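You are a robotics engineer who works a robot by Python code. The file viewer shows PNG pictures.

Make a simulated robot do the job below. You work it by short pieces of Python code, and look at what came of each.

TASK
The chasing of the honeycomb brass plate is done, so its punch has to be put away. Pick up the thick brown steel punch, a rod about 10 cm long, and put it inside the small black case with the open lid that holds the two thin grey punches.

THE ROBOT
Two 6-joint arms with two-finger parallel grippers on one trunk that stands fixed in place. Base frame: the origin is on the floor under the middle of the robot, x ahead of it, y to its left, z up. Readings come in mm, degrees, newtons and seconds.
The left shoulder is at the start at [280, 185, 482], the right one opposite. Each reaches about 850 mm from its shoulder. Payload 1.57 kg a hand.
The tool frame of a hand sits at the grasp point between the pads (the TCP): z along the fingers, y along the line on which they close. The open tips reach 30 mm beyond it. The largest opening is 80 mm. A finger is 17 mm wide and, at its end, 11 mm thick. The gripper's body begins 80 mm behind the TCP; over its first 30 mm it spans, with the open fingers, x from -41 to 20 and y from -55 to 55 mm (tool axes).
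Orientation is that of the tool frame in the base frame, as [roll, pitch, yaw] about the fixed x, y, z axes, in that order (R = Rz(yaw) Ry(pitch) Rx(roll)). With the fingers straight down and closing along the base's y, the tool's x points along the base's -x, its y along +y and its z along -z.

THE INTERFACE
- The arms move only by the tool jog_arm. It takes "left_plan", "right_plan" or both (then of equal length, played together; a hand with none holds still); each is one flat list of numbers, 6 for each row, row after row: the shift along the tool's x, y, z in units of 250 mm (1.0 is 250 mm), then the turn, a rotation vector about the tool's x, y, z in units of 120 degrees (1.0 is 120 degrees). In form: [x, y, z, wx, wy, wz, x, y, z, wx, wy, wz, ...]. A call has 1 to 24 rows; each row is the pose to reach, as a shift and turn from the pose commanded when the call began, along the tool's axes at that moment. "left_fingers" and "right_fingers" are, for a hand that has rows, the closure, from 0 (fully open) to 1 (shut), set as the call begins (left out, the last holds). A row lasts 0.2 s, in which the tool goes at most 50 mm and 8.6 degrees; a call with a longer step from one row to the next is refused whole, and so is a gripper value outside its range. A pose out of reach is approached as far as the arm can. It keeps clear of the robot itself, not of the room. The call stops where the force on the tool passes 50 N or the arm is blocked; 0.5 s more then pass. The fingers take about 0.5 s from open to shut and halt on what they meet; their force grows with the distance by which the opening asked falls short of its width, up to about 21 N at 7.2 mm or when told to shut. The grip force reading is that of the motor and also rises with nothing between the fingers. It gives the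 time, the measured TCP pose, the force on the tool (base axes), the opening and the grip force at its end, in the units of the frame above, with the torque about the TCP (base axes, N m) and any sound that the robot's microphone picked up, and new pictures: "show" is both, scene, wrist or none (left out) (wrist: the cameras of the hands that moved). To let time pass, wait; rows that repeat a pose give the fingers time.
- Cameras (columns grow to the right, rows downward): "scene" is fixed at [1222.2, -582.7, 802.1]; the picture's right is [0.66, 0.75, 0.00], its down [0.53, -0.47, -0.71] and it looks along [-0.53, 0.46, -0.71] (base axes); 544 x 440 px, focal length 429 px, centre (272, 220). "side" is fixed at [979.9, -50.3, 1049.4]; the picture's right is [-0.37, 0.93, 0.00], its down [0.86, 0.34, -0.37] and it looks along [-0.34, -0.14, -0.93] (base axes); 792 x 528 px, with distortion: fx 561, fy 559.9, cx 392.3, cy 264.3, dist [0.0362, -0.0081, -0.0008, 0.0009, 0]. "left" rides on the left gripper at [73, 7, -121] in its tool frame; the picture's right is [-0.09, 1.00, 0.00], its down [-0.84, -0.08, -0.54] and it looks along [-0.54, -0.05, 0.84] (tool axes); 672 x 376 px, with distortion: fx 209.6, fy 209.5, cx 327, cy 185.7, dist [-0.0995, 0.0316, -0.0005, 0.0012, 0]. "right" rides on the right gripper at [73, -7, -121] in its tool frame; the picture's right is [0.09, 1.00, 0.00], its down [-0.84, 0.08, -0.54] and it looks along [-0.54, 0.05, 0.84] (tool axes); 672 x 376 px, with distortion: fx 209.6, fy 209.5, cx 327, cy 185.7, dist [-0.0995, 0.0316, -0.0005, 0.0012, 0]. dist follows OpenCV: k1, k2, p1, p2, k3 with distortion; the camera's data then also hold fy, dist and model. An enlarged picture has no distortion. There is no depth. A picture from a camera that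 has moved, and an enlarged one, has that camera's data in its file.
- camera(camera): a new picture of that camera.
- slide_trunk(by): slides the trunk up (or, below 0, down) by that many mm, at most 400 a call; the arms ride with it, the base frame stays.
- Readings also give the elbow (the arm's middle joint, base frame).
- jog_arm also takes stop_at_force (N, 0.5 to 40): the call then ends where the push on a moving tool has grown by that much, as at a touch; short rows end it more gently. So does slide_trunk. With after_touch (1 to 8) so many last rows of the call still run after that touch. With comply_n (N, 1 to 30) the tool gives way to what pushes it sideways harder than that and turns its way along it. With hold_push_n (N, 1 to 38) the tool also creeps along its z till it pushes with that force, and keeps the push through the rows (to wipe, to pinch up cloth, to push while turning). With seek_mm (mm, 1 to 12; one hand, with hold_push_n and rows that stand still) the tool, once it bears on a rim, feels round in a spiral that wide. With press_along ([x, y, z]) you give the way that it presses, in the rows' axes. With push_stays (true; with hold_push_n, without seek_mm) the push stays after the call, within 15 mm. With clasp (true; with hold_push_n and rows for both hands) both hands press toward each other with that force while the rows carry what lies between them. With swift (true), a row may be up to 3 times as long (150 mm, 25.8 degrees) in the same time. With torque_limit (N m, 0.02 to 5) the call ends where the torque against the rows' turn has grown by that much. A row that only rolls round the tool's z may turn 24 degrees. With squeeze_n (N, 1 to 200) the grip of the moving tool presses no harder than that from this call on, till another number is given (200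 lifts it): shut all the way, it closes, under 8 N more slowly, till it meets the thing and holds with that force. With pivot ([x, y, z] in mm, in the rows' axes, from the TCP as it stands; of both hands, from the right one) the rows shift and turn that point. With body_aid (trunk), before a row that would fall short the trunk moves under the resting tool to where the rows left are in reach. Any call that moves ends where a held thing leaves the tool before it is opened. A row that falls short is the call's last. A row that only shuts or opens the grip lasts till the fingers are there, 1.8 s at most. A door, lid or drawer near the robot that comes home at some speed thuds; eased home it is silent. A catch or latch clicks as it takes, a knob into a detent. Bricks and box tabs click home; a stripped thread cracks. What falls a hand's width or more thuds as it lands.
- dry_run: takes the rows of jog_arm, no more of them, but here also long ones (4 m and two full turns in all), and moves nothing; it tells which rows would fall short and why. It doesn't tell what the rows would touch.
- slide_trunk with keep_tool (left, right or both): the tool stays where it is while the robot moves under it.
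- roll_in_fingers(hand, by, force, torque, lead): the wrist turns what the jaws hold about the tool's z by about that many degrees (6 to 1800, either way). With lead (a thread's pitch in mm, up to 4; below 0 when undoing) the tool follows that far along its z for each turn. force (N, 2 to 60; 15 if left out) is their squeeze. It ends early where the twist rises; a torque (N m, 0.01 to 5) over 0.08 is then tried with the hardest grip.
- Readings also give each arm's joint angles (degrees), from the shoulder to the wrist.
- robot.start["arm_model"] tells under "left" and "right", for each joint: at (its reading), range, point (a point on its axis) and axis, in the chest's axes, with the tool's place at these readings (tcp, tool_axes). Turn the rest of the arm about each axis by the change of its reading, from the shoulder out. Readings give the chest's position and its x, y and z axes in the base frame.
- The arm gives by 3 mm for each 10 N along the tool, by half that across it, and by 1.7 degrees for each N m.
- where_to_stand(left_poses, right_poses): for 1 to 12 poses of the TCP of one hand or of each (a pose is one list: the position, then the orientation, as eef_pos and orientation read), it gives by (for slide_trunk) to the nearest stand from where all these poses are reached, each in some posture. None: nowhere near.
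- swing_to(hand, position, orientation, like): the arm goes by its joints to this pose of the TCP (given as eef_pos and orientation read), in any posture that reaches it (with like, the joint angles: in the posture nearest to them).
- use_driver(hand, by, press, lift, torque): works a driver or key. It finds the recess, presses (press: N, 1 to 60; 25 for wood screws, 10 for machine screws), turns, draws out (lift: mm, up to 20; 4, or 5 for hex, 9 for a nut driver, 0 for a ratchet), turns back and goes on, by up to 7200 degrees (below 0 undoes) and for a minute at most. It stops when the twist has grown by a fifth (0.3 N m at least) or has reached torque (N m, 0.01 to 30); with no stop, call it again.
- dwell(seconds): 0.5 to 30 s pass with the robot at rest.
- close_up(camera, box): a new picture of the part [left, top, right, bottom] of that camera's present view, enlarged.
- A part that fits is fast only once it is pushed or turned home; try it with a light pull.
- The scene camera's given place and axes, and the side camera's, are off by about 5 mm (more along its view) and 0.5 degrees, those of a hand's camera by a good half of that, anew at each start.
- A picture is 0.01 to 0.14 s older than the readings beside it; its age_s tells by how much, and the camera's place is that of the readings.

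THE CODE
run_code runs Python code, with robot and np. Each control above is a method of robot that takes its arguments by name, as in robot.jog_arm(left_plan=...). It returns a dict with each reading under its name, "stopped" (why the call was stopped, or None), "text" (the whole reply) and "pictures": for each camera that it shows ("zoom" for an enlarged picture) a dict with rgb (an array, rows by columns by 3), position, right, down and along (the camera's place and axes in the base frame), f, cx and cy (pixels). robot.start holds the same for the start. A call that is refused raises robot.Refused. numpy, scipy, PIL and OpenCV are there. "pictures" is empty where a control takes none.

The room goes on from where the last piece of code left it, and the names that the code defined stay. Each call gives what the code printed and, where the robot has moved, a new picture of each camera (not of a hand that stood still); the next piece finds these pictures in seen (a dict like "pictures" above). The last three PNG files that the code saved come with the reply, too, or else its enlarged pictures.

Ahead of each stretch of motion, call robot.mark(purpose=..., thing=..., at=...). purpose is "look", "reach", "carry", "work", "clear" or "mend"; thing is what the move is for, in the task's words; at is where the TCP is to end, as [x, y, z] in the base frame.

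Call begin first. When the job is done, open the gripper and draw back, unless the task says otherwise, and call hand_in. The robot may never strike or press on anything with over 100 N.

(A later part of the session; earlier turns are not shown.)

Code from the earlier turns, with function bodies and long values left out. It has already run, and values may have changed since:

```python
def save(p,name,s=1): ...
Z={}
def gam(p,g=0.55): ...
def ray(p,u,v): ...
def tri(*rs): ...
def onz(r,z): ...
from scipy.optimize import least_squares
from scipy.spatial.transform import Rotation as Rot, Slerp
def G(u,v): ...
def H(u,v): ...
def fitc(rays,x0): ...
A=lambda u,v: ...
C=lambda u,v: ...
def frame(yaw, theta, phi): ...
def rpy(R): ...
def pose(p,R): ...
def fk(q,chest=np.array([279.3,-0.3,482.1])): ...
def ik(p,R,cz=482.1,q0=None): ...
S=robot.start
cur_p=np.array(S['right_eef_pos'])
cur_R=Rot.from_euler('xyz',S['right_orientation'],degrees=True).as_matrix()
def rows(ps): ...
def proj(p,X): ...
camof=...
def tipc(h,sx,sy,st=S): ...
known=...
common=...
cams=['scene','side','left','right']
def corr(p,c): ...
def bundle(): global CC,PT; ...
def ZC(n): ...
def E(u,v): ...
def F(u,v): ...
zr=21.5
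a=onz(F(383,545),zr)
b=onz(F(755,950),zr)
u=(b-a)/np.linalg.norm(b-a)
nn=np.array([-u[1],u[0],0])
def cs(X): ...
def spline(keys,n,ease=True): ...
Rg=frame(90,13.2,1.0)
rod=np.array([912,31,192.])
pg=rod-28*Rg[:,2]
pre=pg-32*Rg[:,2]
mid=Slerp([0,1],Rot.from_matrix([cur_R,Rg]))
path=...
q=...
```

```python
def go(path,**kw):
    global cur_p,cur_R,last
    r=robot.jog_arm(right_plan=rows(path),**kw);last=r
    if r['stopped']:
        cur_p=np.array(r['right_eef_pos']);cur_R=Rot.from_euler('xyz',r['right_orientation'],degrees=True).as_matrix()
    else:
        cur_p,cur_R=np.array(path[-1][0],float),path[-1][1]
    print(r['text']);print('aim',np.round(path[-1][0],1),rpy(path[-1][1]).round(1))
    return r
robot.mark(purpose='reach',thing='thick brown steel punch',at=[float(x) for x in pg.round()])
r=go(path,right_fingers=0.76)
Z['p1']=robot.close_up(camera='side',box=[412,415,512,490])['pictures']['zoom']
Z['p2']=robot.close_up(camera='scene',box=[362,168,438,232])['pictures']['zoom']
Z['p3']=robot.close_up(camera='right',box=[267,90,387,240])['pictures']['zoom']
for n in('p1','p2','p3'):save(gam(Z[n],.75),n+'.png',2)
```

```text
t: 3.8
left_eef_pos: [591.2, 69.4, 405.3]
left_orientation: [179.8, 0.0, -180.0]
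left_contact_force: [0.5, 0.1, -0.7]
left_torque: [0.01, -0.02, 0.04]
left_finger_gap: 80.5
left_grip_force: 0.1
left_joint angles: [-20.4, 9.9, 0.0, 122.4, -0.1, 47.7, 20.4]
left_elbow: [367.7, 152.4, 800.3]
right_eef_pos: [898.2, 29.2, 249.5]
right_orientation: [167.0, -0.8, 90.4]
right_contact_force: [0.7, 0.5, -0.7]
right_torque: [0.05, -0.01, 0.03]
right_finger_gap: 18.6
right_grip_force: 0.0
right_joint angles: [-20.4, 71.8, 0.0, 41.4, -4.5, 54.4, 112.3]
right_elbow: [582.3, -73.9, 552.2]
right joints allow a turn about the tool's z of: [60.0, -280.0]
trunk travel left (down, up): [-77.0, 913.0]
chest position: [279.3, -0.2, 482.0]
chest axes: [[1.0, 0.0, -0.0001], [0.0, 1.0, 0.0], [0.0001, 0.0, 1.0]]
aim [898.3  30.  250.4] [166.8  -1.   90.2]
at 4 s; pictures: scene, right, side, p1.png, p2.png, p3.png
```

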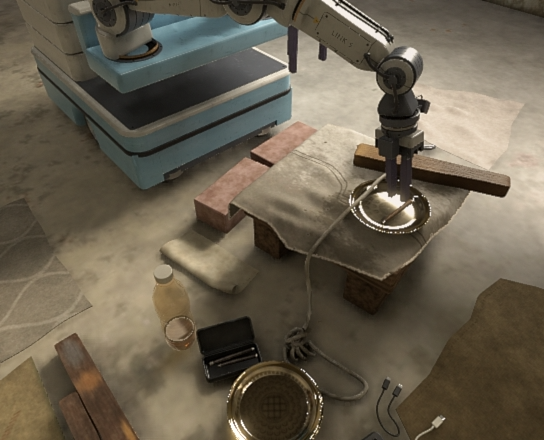

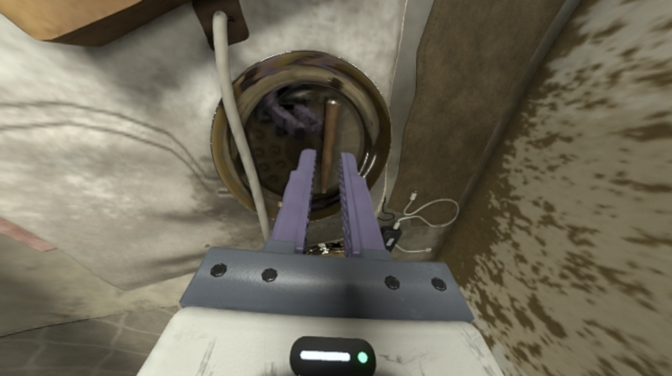

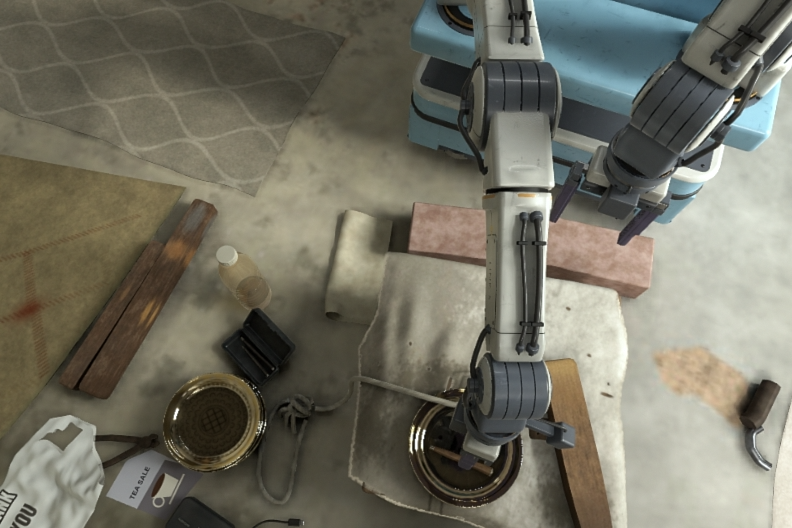

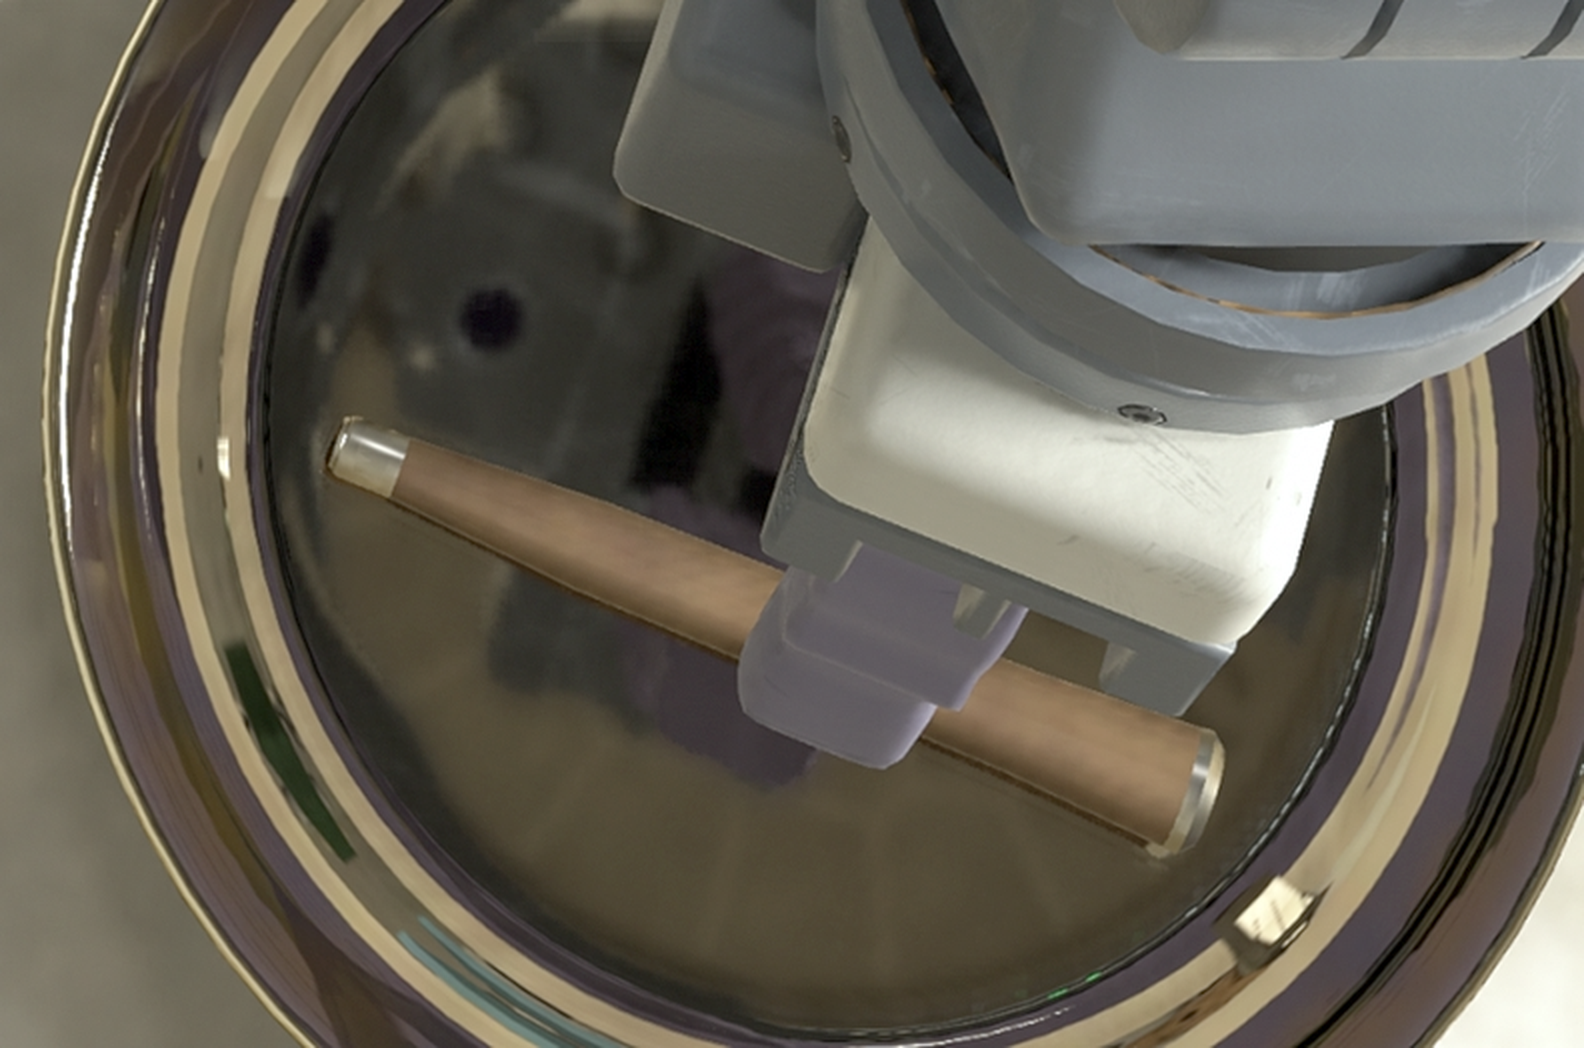

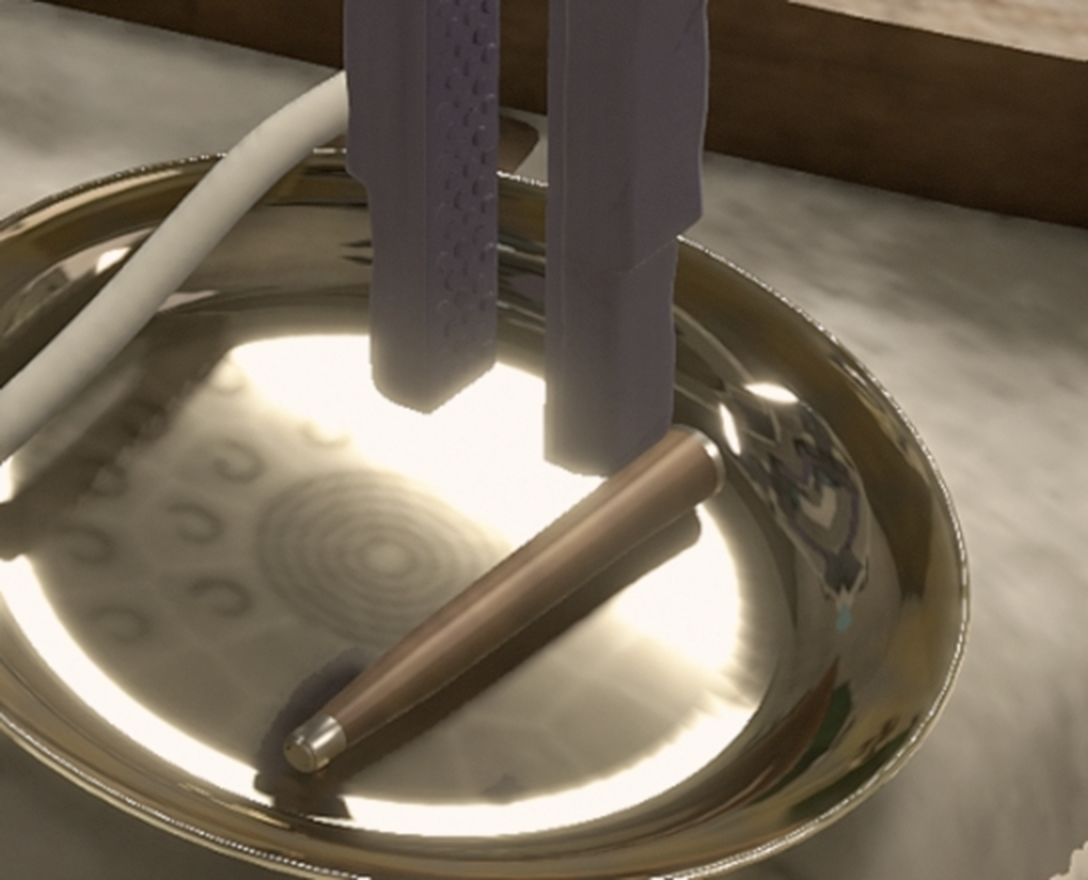

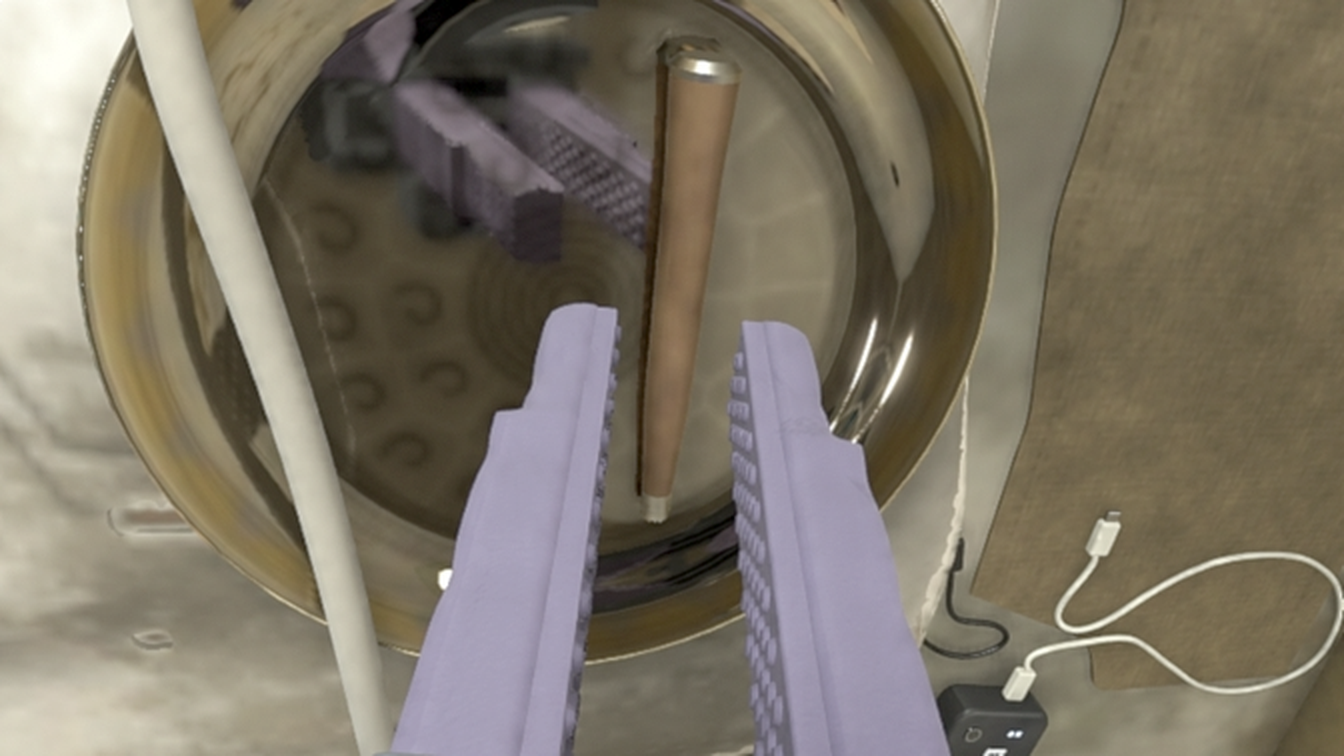

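```python
S1=last
camof.update(p1='side',p2='scene',p3='right')
known+=[('p2',tipc('right',-1,-1,S1),(428,413)),('p2',tipc('right',1,-1,S1),(495,365)),('p2',tipc('right',-1,1,S1),(544,459)),
('p3',tipc('right',1,-1,S1),(616,309)),('p3',tipc('right',1,1,S1),(742,321))]
for n,X,uv in known[-5:]:print(n,uv,(2*proj(ZC(n),X)).round())
print((2*proj(ZC('p3'),PT['tip'])).round(),(2*proj(ZC('p3'),PT['head'])).round(),(2*proj(ZC('p3'),PT['dishc'])).round())
common['tip'].append(('p3',655,515));common['head'].append(('p3',706,58));common['dishc'].append(('p3',570,304))
bundle()
# mirror image of near finger's corner gives the dish floor height
X=tipc('right',1,-1,S1)
for zf in (184,185,186,187,188,189):
    print(zf,(2*proj(ZC('p3'),[X[0],X[1],2*zf-X[2]])).round(),'seen 562,193')
pm=np.array(S1['right_eef_pos']);Rm=Rot.from_euler('xyz',S1['right_orientation'],degrees=True).as_matrix()
print(Rm.T@(PT['tip']-pm),Rm.T@(PT['head']-pm))
```

```text
p2 (428, 413) [432. 425.]
p2 (495, 365) [501. 376.]
p2 (544, 459) [550. 471.]
p3 (616, 309) [619. 298.]
p3 (742, 321) [748. 309.]
[656. 518.] [707.  45.] [566. 301.]
scene [ 1.47  2.29  0.65  0.16 -0.21  0.08]
side [-1.22 -0.23 -2.42 -0.08 -0.06  0.27]
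left [-1.09  0.8   0.93 -0.08 -0.13  0.01]
right [ 0.85  0.39 -3.13 -0.   -0.24 -0.04]
dishc [892.1  24.8 185.9] [0.4 0.5 0.8]
tip [912.4 -22.7 189.9] [0.4 0.5 0.7]
head [912.6  71.6 191.4] [0.5 0.5 0.8]
cap [ 759.2 -426.1  224.7] [0.7 0.5 1. ]
latchL [ 811.5 -365.6   60.8] [0.7 0.6 1.3]
latchR [ 818.2 -349.5   59.7] [0.7 0.6 1.3]
p1tip [ 843.9 -417.     7.5] [0.9 0.7 1.9]
p1head [ 876.  -333.     9.4] [0.8 0.6 1.7]
p2tip [ 856.6 -409.3    7.8] [0.9 0.7 1.9]
p2head [ 891.  -336.9    9.2] [0.7 0.6 1.5]
maxres 1.1905831313317
184 [561. 182.] seen 562,193
185 [562. 185.] seen 562,193
186 [564. 188.] seen 562,193
187 [565. 191.] seen 562,193
188 [566. 193.] seen 562,193
189 [567. 196.] seen 562,193
[-52.84607018   0.23961111  60.48638346] [41.46297388  1.15080514 60.53473886]
at 4 s; pictures: none, as the robot has not moved
```

```python
ds=[5,10,15,20,24,27,28.5,29.7,30.7,31.5,32.2,32.9,33.6,34.3]
path=[(cur_p+cur_R@[0.5*min(1,d/20),0.9*min(1,d/20),d],cur_R) for d in ds]
r=go(path,stop_at_force=3)
def look(b1,b2,b3,g=.75):
    Z['q1']=robot.close_up(camera='side',box=b1)['pictures']['zoom']
    Z['q2']=robot.close_up(camera='scene',box=b2)['pictures']['zoom']
    Z['q3']=robot.close_up(camera='right',box=b3)['pictures']['zoom']
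    for n in('q1','q2','q3'):save(gam(Z[n],g),n+'.png',2)
look([412,415,512,490],[372,185,428,232],[277,100,377,215])
```

```text
t: 6.9
left_eef_pos: [591.1, 69.4, 405.2]
left_orientation: [179.8, 0.0, -180.0]
left_contact_force: [0.5, -0.4, -0.4]
left_torque: [-0.03, 0.02, 0.01]
left_finger_gap: 80.5
left_grip_force: 0.0
left_joint angles: [-20.4, 9.9, 0.0, 122.4, -0.1, 47.7, 20.4]
left_elbow: [367.4, 151.5, 801.3]
right_eef_pos: [906.7, 30.0, 219.7]
right_orientation: [167.0, -0.8, 90.4]
right_contact_force: [0.4, 0.4, 2.9]
right_torque: [0.0, -0.01, -0.01]
right_finger_gap: 18.5
right_grip_force: 0.1
right_joint angles: [-20.2, 78.8, 0.0, 32.3, -4.3, 56.4, 111.9]
right_elbow: [589.7, -71.3, 509.8]
right joints allow a turn about the tool's z of: [60.0, -280.0]
trunk travel left (down, up): [-77.0, 913.0]
chest position: [279.3, -0.2, 482.0]
chest axes: [[1.0, 0.0, 0.0], [0.0, 1.0, 0.0], [0.0, 0.0, 1.0]]
stopped in row 13 (right hand): the force on the tool changed by as much as was asked; the commanded pose now lies on the row's line, as far along as the tool got
aim [907.   31.1 217.2] [166.8  -1.   90.2]
at 7 s; pictures: scene, right, side, q1.png, q2.png, q3.png
```

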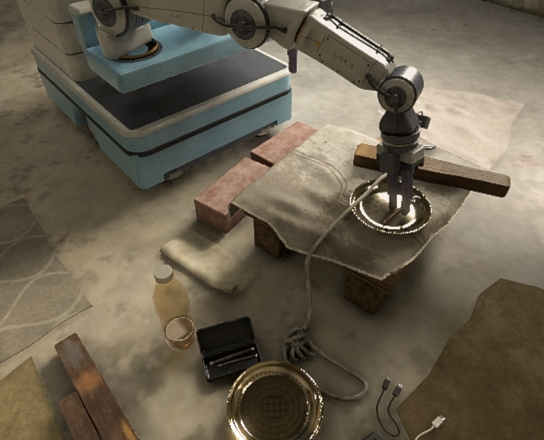

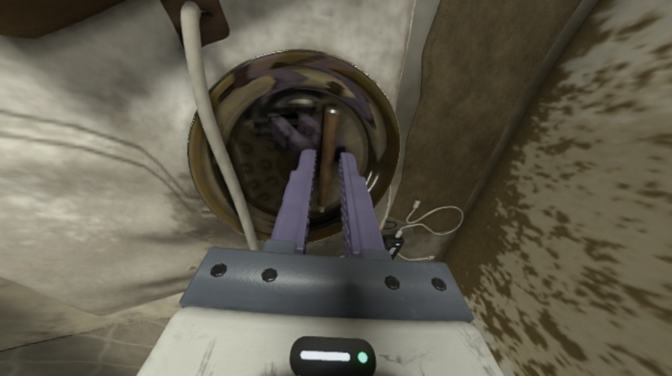

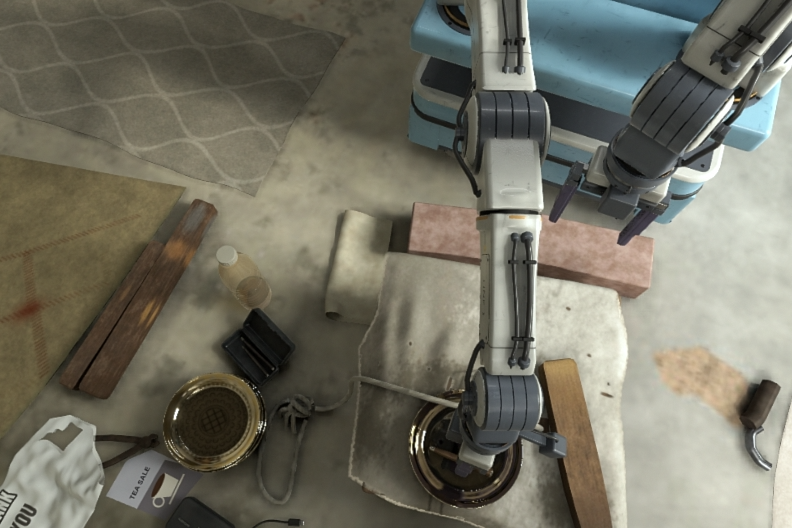

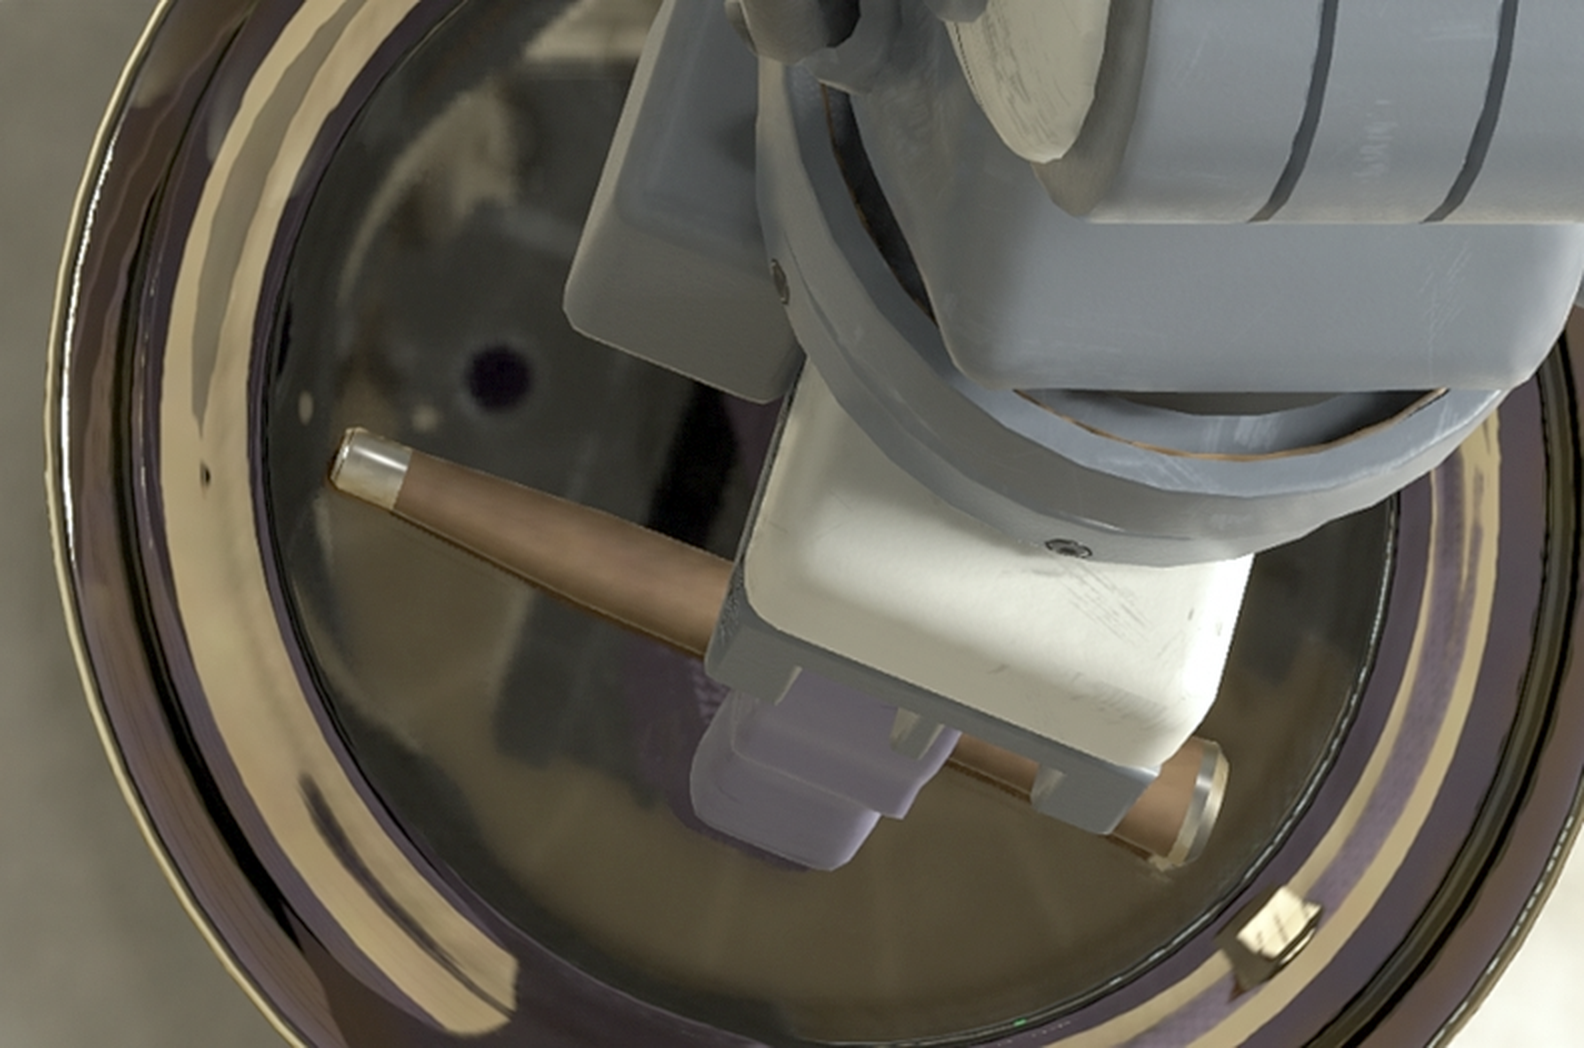

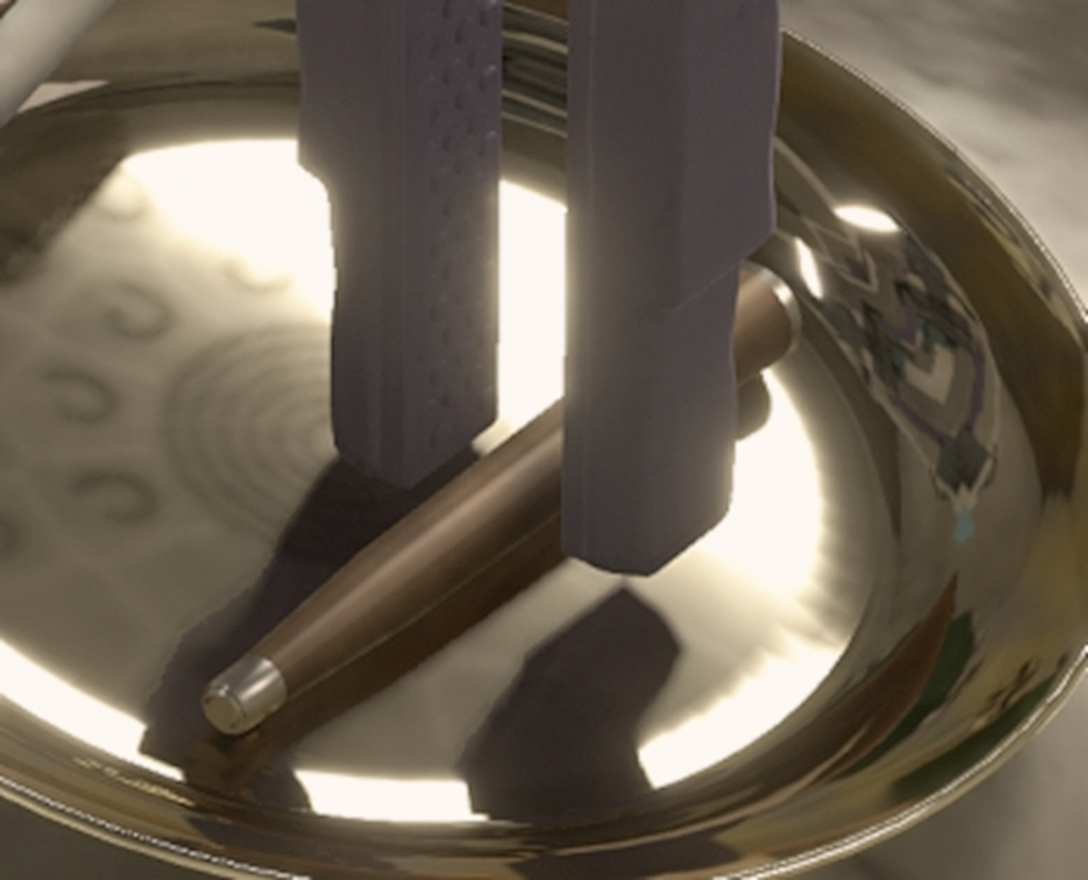

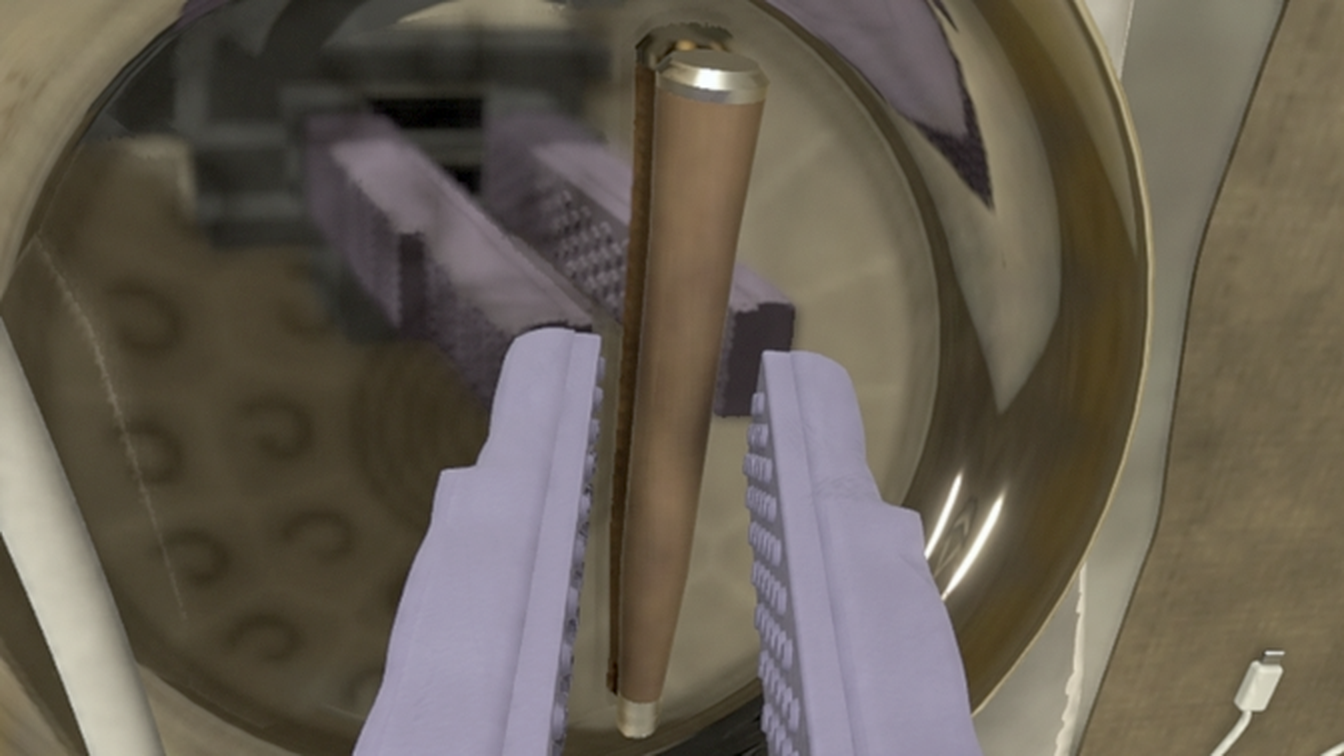

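```python
def on_line(path,pm):
    a0,a1=path[-2][0],path[-1][0];d=(a1-a0)/np.linalg.norm(a1-a0);return a0+d*((pm-a0)@d)
cur_p=on_line(path,np.array(last['right_eef_pos']));cur_R=Rg
t0=cur_p+30*Rg[:,2];zc=t0[2]-20.25*np.sin(np.radians(13.2))
path=[]
for s,up in [(.2,1.2),(.55,1.3),(.9,1.1),(1,.4),(1,-.1)]:
    th=13.2-4.2*s;R=frame(90,th,1.0)
    t=np.array([t0[0]-14.5*s,t0[1],zc+17.5*np.sin(np.radians(th))+up]);path.append((t-30*R[:,2],R))
print(ik(*path[-1]),robot.dry_run(right_plan=rows(path))['text'])
robot.mark(purpose='reach',thing='thick brown steel punch',at=[float(x) for x in path[-1][0].round()])
r=go(path,right_fingers=0.83)
if not r['stopped'] and abs(r['right_contact_force'][2])<9:
    r=go([(cur_p,cur_R)],right_fingers=1.0)
look([412,415,512,490],[368,183,424,230],[277,100,377,215])
```

```text
(array([-20.1,  80.6,  -0. ,  28.2,  -2.4,  62.4, 111. ]), np.float64(0.0)) every row is in reach
t: 8.3
left_eef_pos: [591.1, 69.4, 405.3]
left_orientation: [179.8, 0.0, -180.0]
left_contact_force: [0.6, 0.5, 0.5]
left_torque: [0.01, 0.0, -0.01]
left_finger_gap: 80.5
left_grip_force: 0.0
left_joint angles: [-20.4, 9.9, 0.0, 122.4, -0.1, 47.7, 20.4]
left_elbow: [364.4, 152.5, 802.6]
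right_eef_pos: [893.0, 28.9, 219.4]
right_orientation: [170.8, -0.9, 89.9]
right_contact_force: [0.8, -0.5, 1.7]
right_torque: [0.02, -0.01, 0.01]
right_finger_gap: 13.5
right_grip_force: 0.1
right_joint angles: [-20.1, 79.4, 0.0, 30.7, -2.6, 61.0, 111.3]
right_elbow: [586.8, -73.2, 507.6]
right joints allow a turn about the tool's z of: [60.0, -280.0]
trunk travel left (down, up): [-77.0, 913.0]
chest position: [279.3, -0.2, 482.1]
chest axes: [[1.0, 0.0, 0.0], [0.0, 1.0, 0.0], [0.0, 0.0, 1.0]]
aim [894.1  31.  218.1] [171.   -1.   90.2]
t: 9.0
left_eef_pos: [591.1, 69.4, 405.3]
left_orientation: [179.8, 0.0, -180.0]
left_contact_force: [-0.7, -0.2, 0.0]
left_mean force: [-0.1, 0.01, -0.02]
left_torque: [0.01, 0.02, 0.0]
left_finger_gap: 80.5
left_grip_force: 0.1
left_joint angles: [-20.4, 9.9, 0.0, 122.4, -0.1, 47.7, 20.4]
left_elbow: [364.4, 152.5, 802.6]
right_eef_pos: [892.6, 29.0, 219.3]
right_orientation: [170.8, -0.8, 89.9]
right_contact_force: [0.2, -1.2, 2.4]
right_mean force: [-0.24, -0.18, 2.28]
right_torque: [-0.04, 0.04, -0.02]
right_finger_gap: 9.8
right_grip_force: 21.5
right_joint angles: [-20.1, 79.4, 0.0, 30.7, -2.7, 61.1, 111.4]
right_elbow: [586.8, -73.2, 507.6]
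right joints allow a turn about the tool's z of: [60.0, -280.0]
trunk travel left (down, up): [-77.0, 913.0]
chest position: [279.3, -0.2, 482.1]
chest axes: [[1.0, 0.0, 0.0], [0.0, 1.0, 0.0], [0.0, 0.0, 1.0]]
aim [894.1  31.  218.1] [171.   -1.   90.2]
at 9 s; pictures: scene, right, side, q1.png, q2.png, q3.png
```

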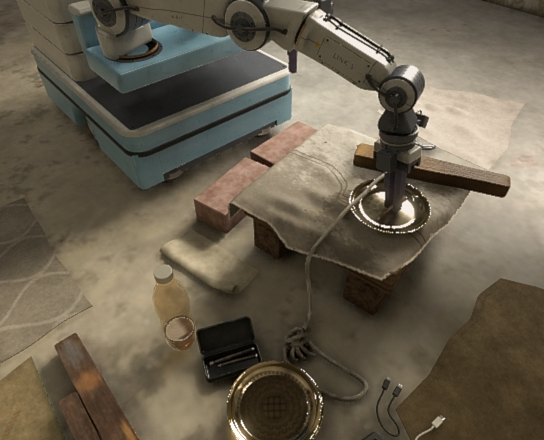

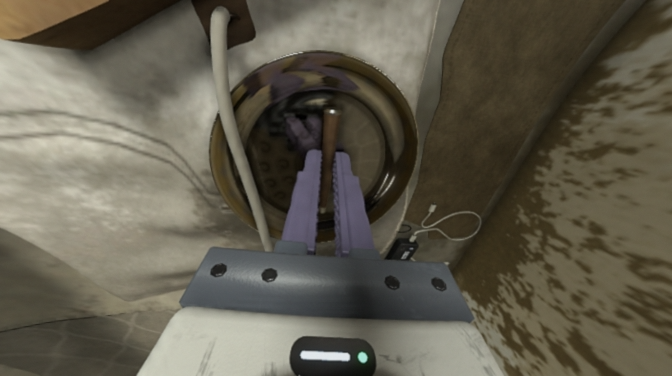

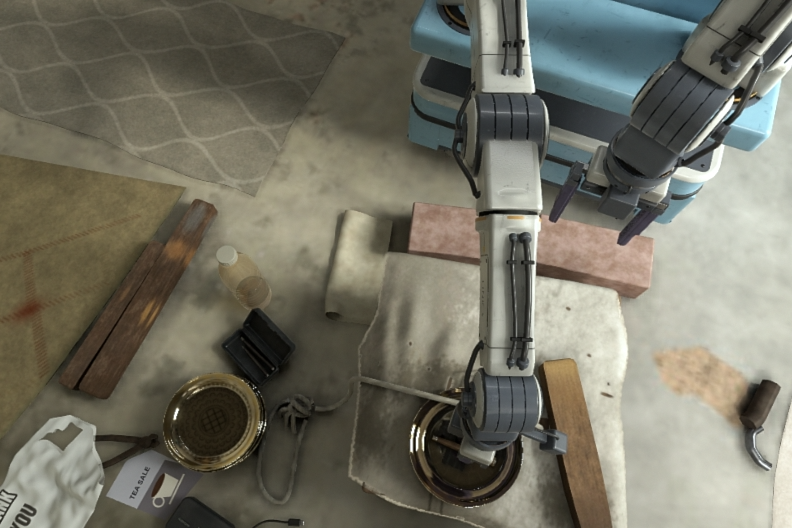

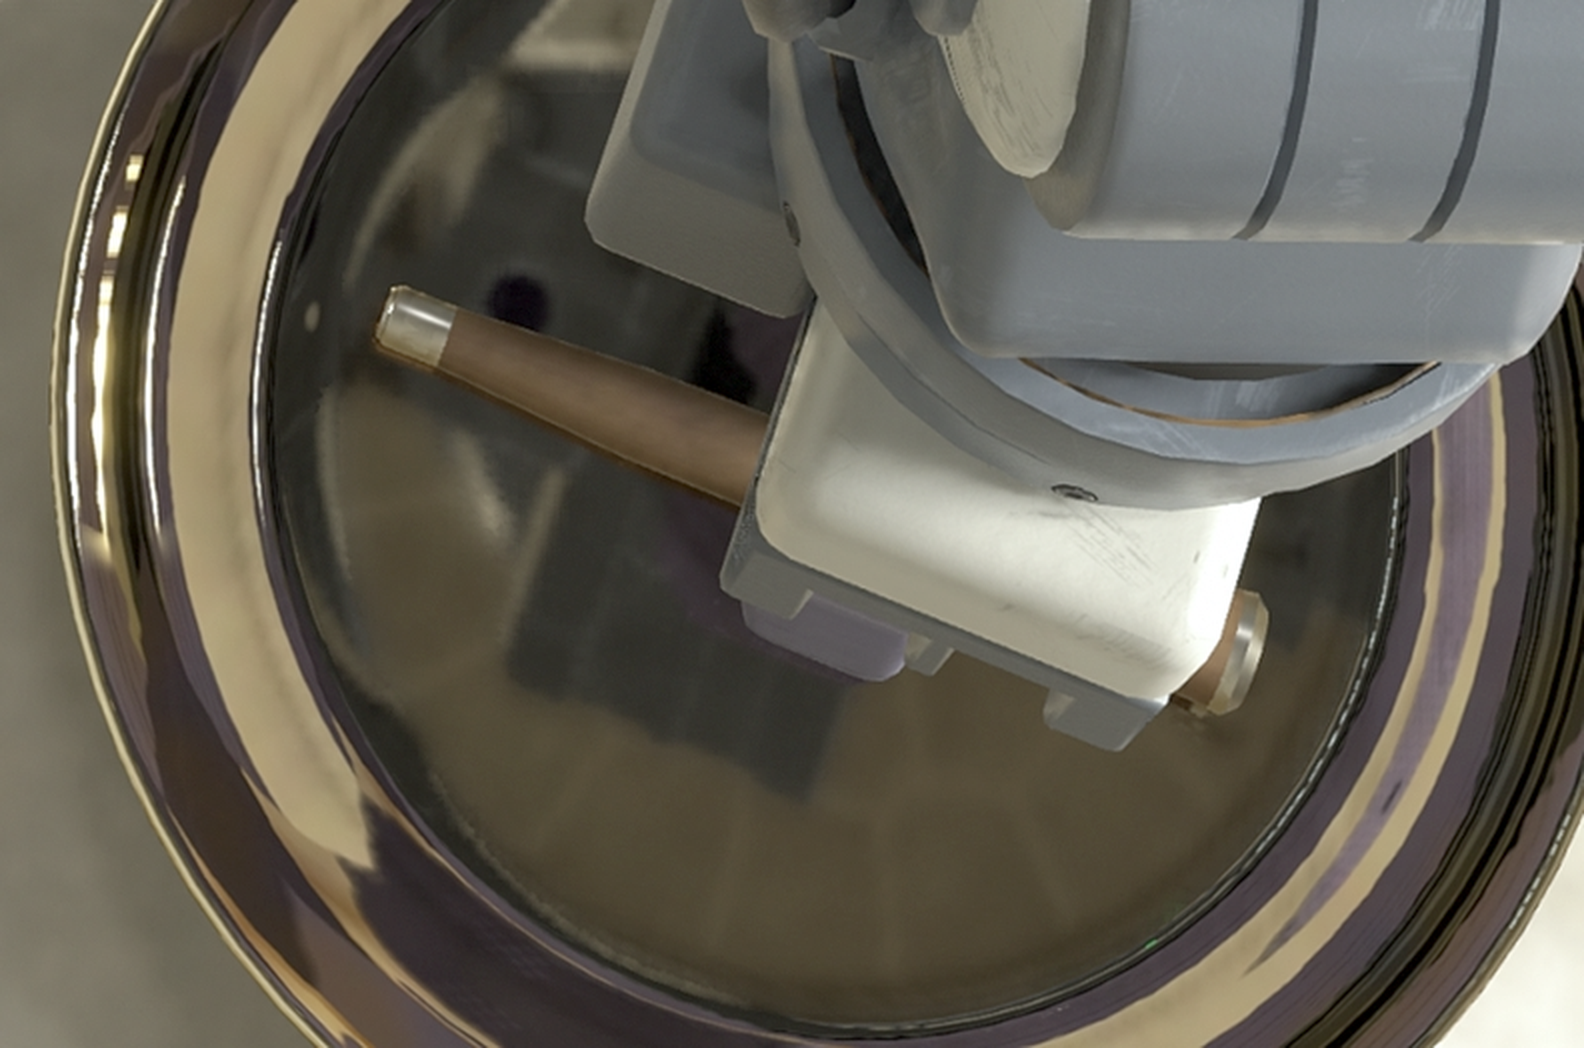

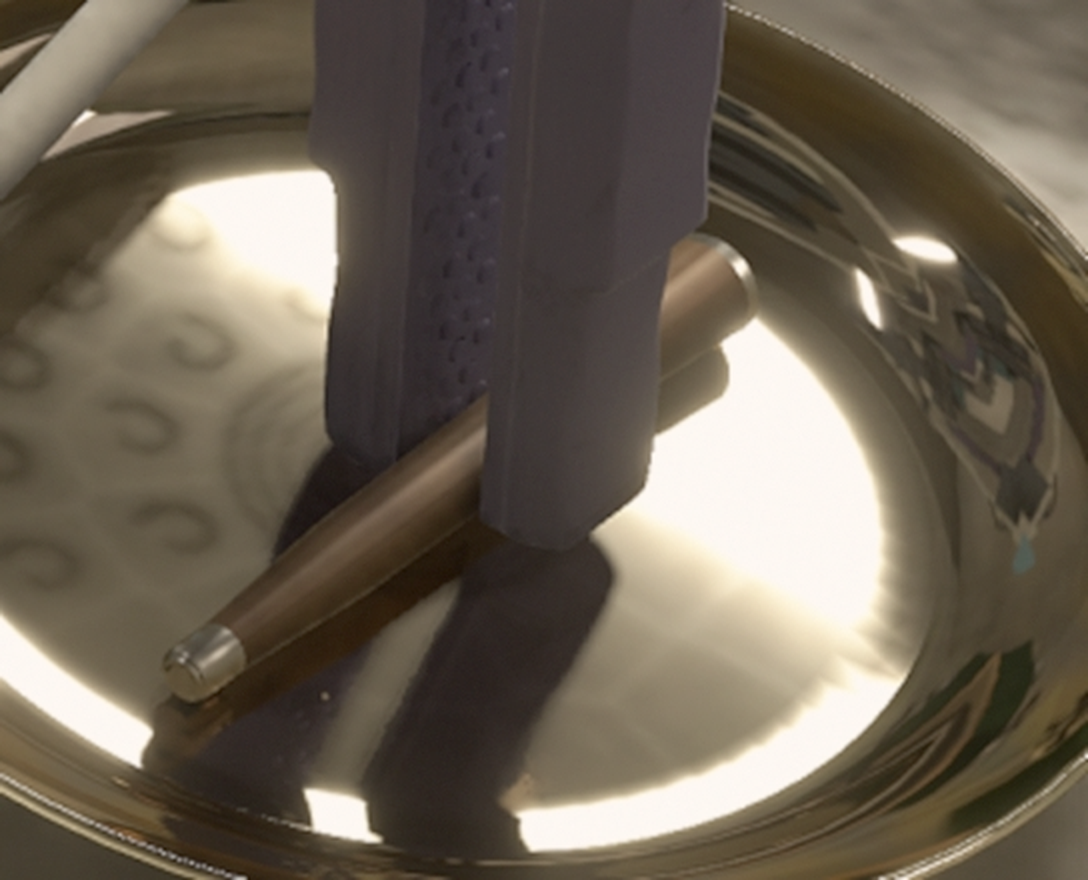

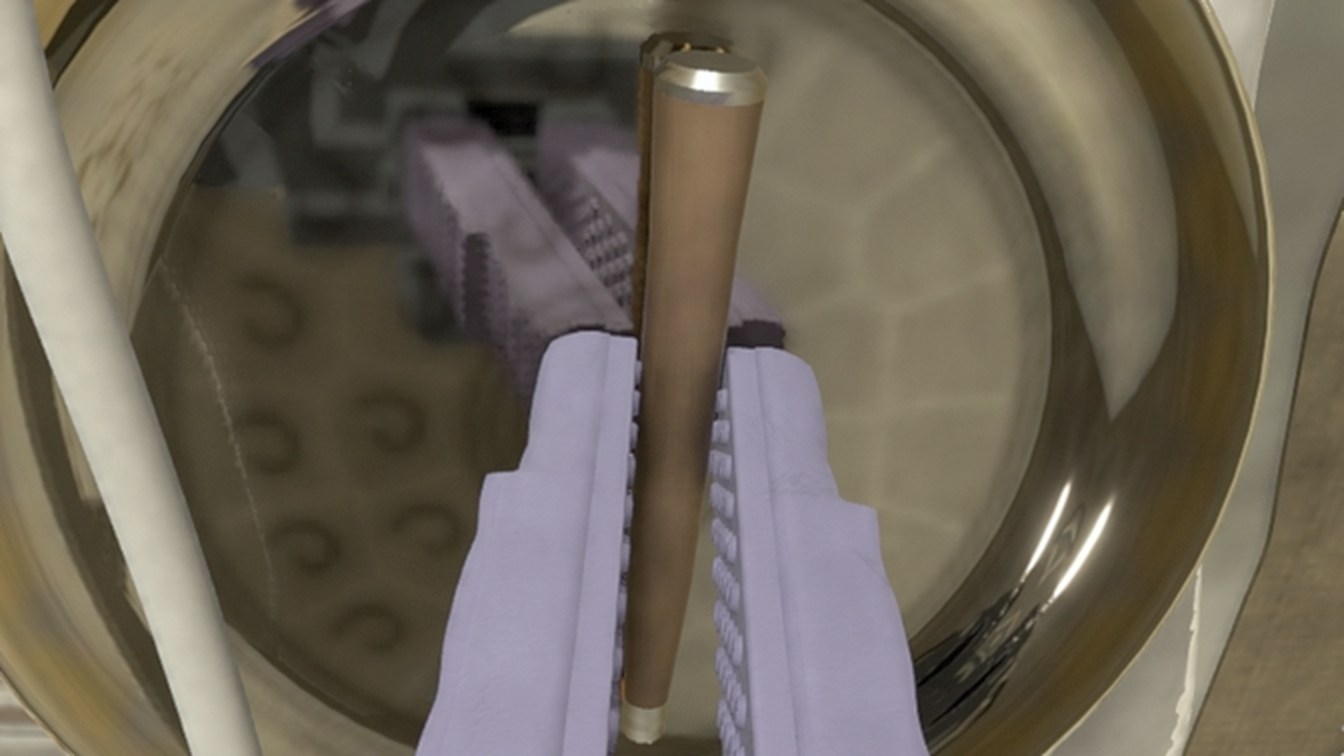

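```python
camof.update(q1='side',q2='scene',q3='right')
def meas():
    return np.array(last['right_eef_pos']),Rot.from_euler('xyz',last['right_orientation'],degrees=True).as_matrix()
def Q(n,u,v):return ray(ZC(n),u/2,v/2)
pm,Rm=meas()
tp=tri(Q('q1',385,314),Q('q2',184,677),Q('q3',642,733));hd=tri(Q('q1',1248,657),Q('q2',714,285),Q('q3',712,60))
print(tp,hd,Rm.T@(tp[0]-pm),Rm.T@(hd[0]-pm))
ref=Z['q3']
robot.mark(purpose='carry',thing='thick brown steel punch',at=[873,-378,45])
path=[(cur_p+np.array(d),frame(90,th,1.0)) for d,th in [([-.5,0,5],9),([-2,-1,18],9.3),([-4,-4,34],9.7),([-5,-6,42],10)]]
r=go(path)
look([412,415,512,490],[362,165,430,222],[277,100,377,215])
```

```text
(array([898.1, -22.4, 189.8]), [np.float64(0.2), np.float64(0.5), np.float64(0.7)]) (array([897.8,  71.7, 190.6]), [np.float64(0.4), np.float64(0.2), np.float64(0.3)]) [-51.7971974    0.91647987  29.30307843] [42.30413299  0.37605221 29.73615504]
t: 10.3
left_eef_pos: [591.2, 69.4, 405.2]
left_orientation: [179.8, 0.0, -180.0]
left_contact_force: [-0.5, -0.8, -0.2]
left_torque: [0.0, -0.02, 0.05]
left_finger_gap: 80.5
left_grip_force: 0.1
left_joint angles: [-20.4, 9.9, 0.0, 122.4, -0.1, 47.7, 20.4]
left_elbow: [364.4, 152.5, 802.6]
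right_eef_pos: [888.4, 24.1, 260.4]
right_orientation: [170.1, -0.9, 89.9]
right_contact_force: [0.1, 1.0, 0.0]
right_torque: [-0.04, 0.01, 0.01]
right_finger_gap: 9.8
right_grip_force: 21.0
right_joint angles: [-19.8, 70.7, 0.0, 41.0, -2.9, 58.7, 111.2]
right_elbow: [584.1, -75.0, 554.5]
right joints allow a turn about the tool's z of: [60.0, -280.0]
trunk travel left (down, up): [-77.0, 913.0]
chest position: [279.4, -0.2, 482.0]
chest axes: [[1.0, 0.0, -0.0001], [0.0, 1.0, 0.0], [0.0001, 0.0, 1.0]]
aim [889.1  25.  260.1] [170.   -1.   90.2]
at 10 s; pictures: scene, right, side, q1.png, q2.png, q3.png
```

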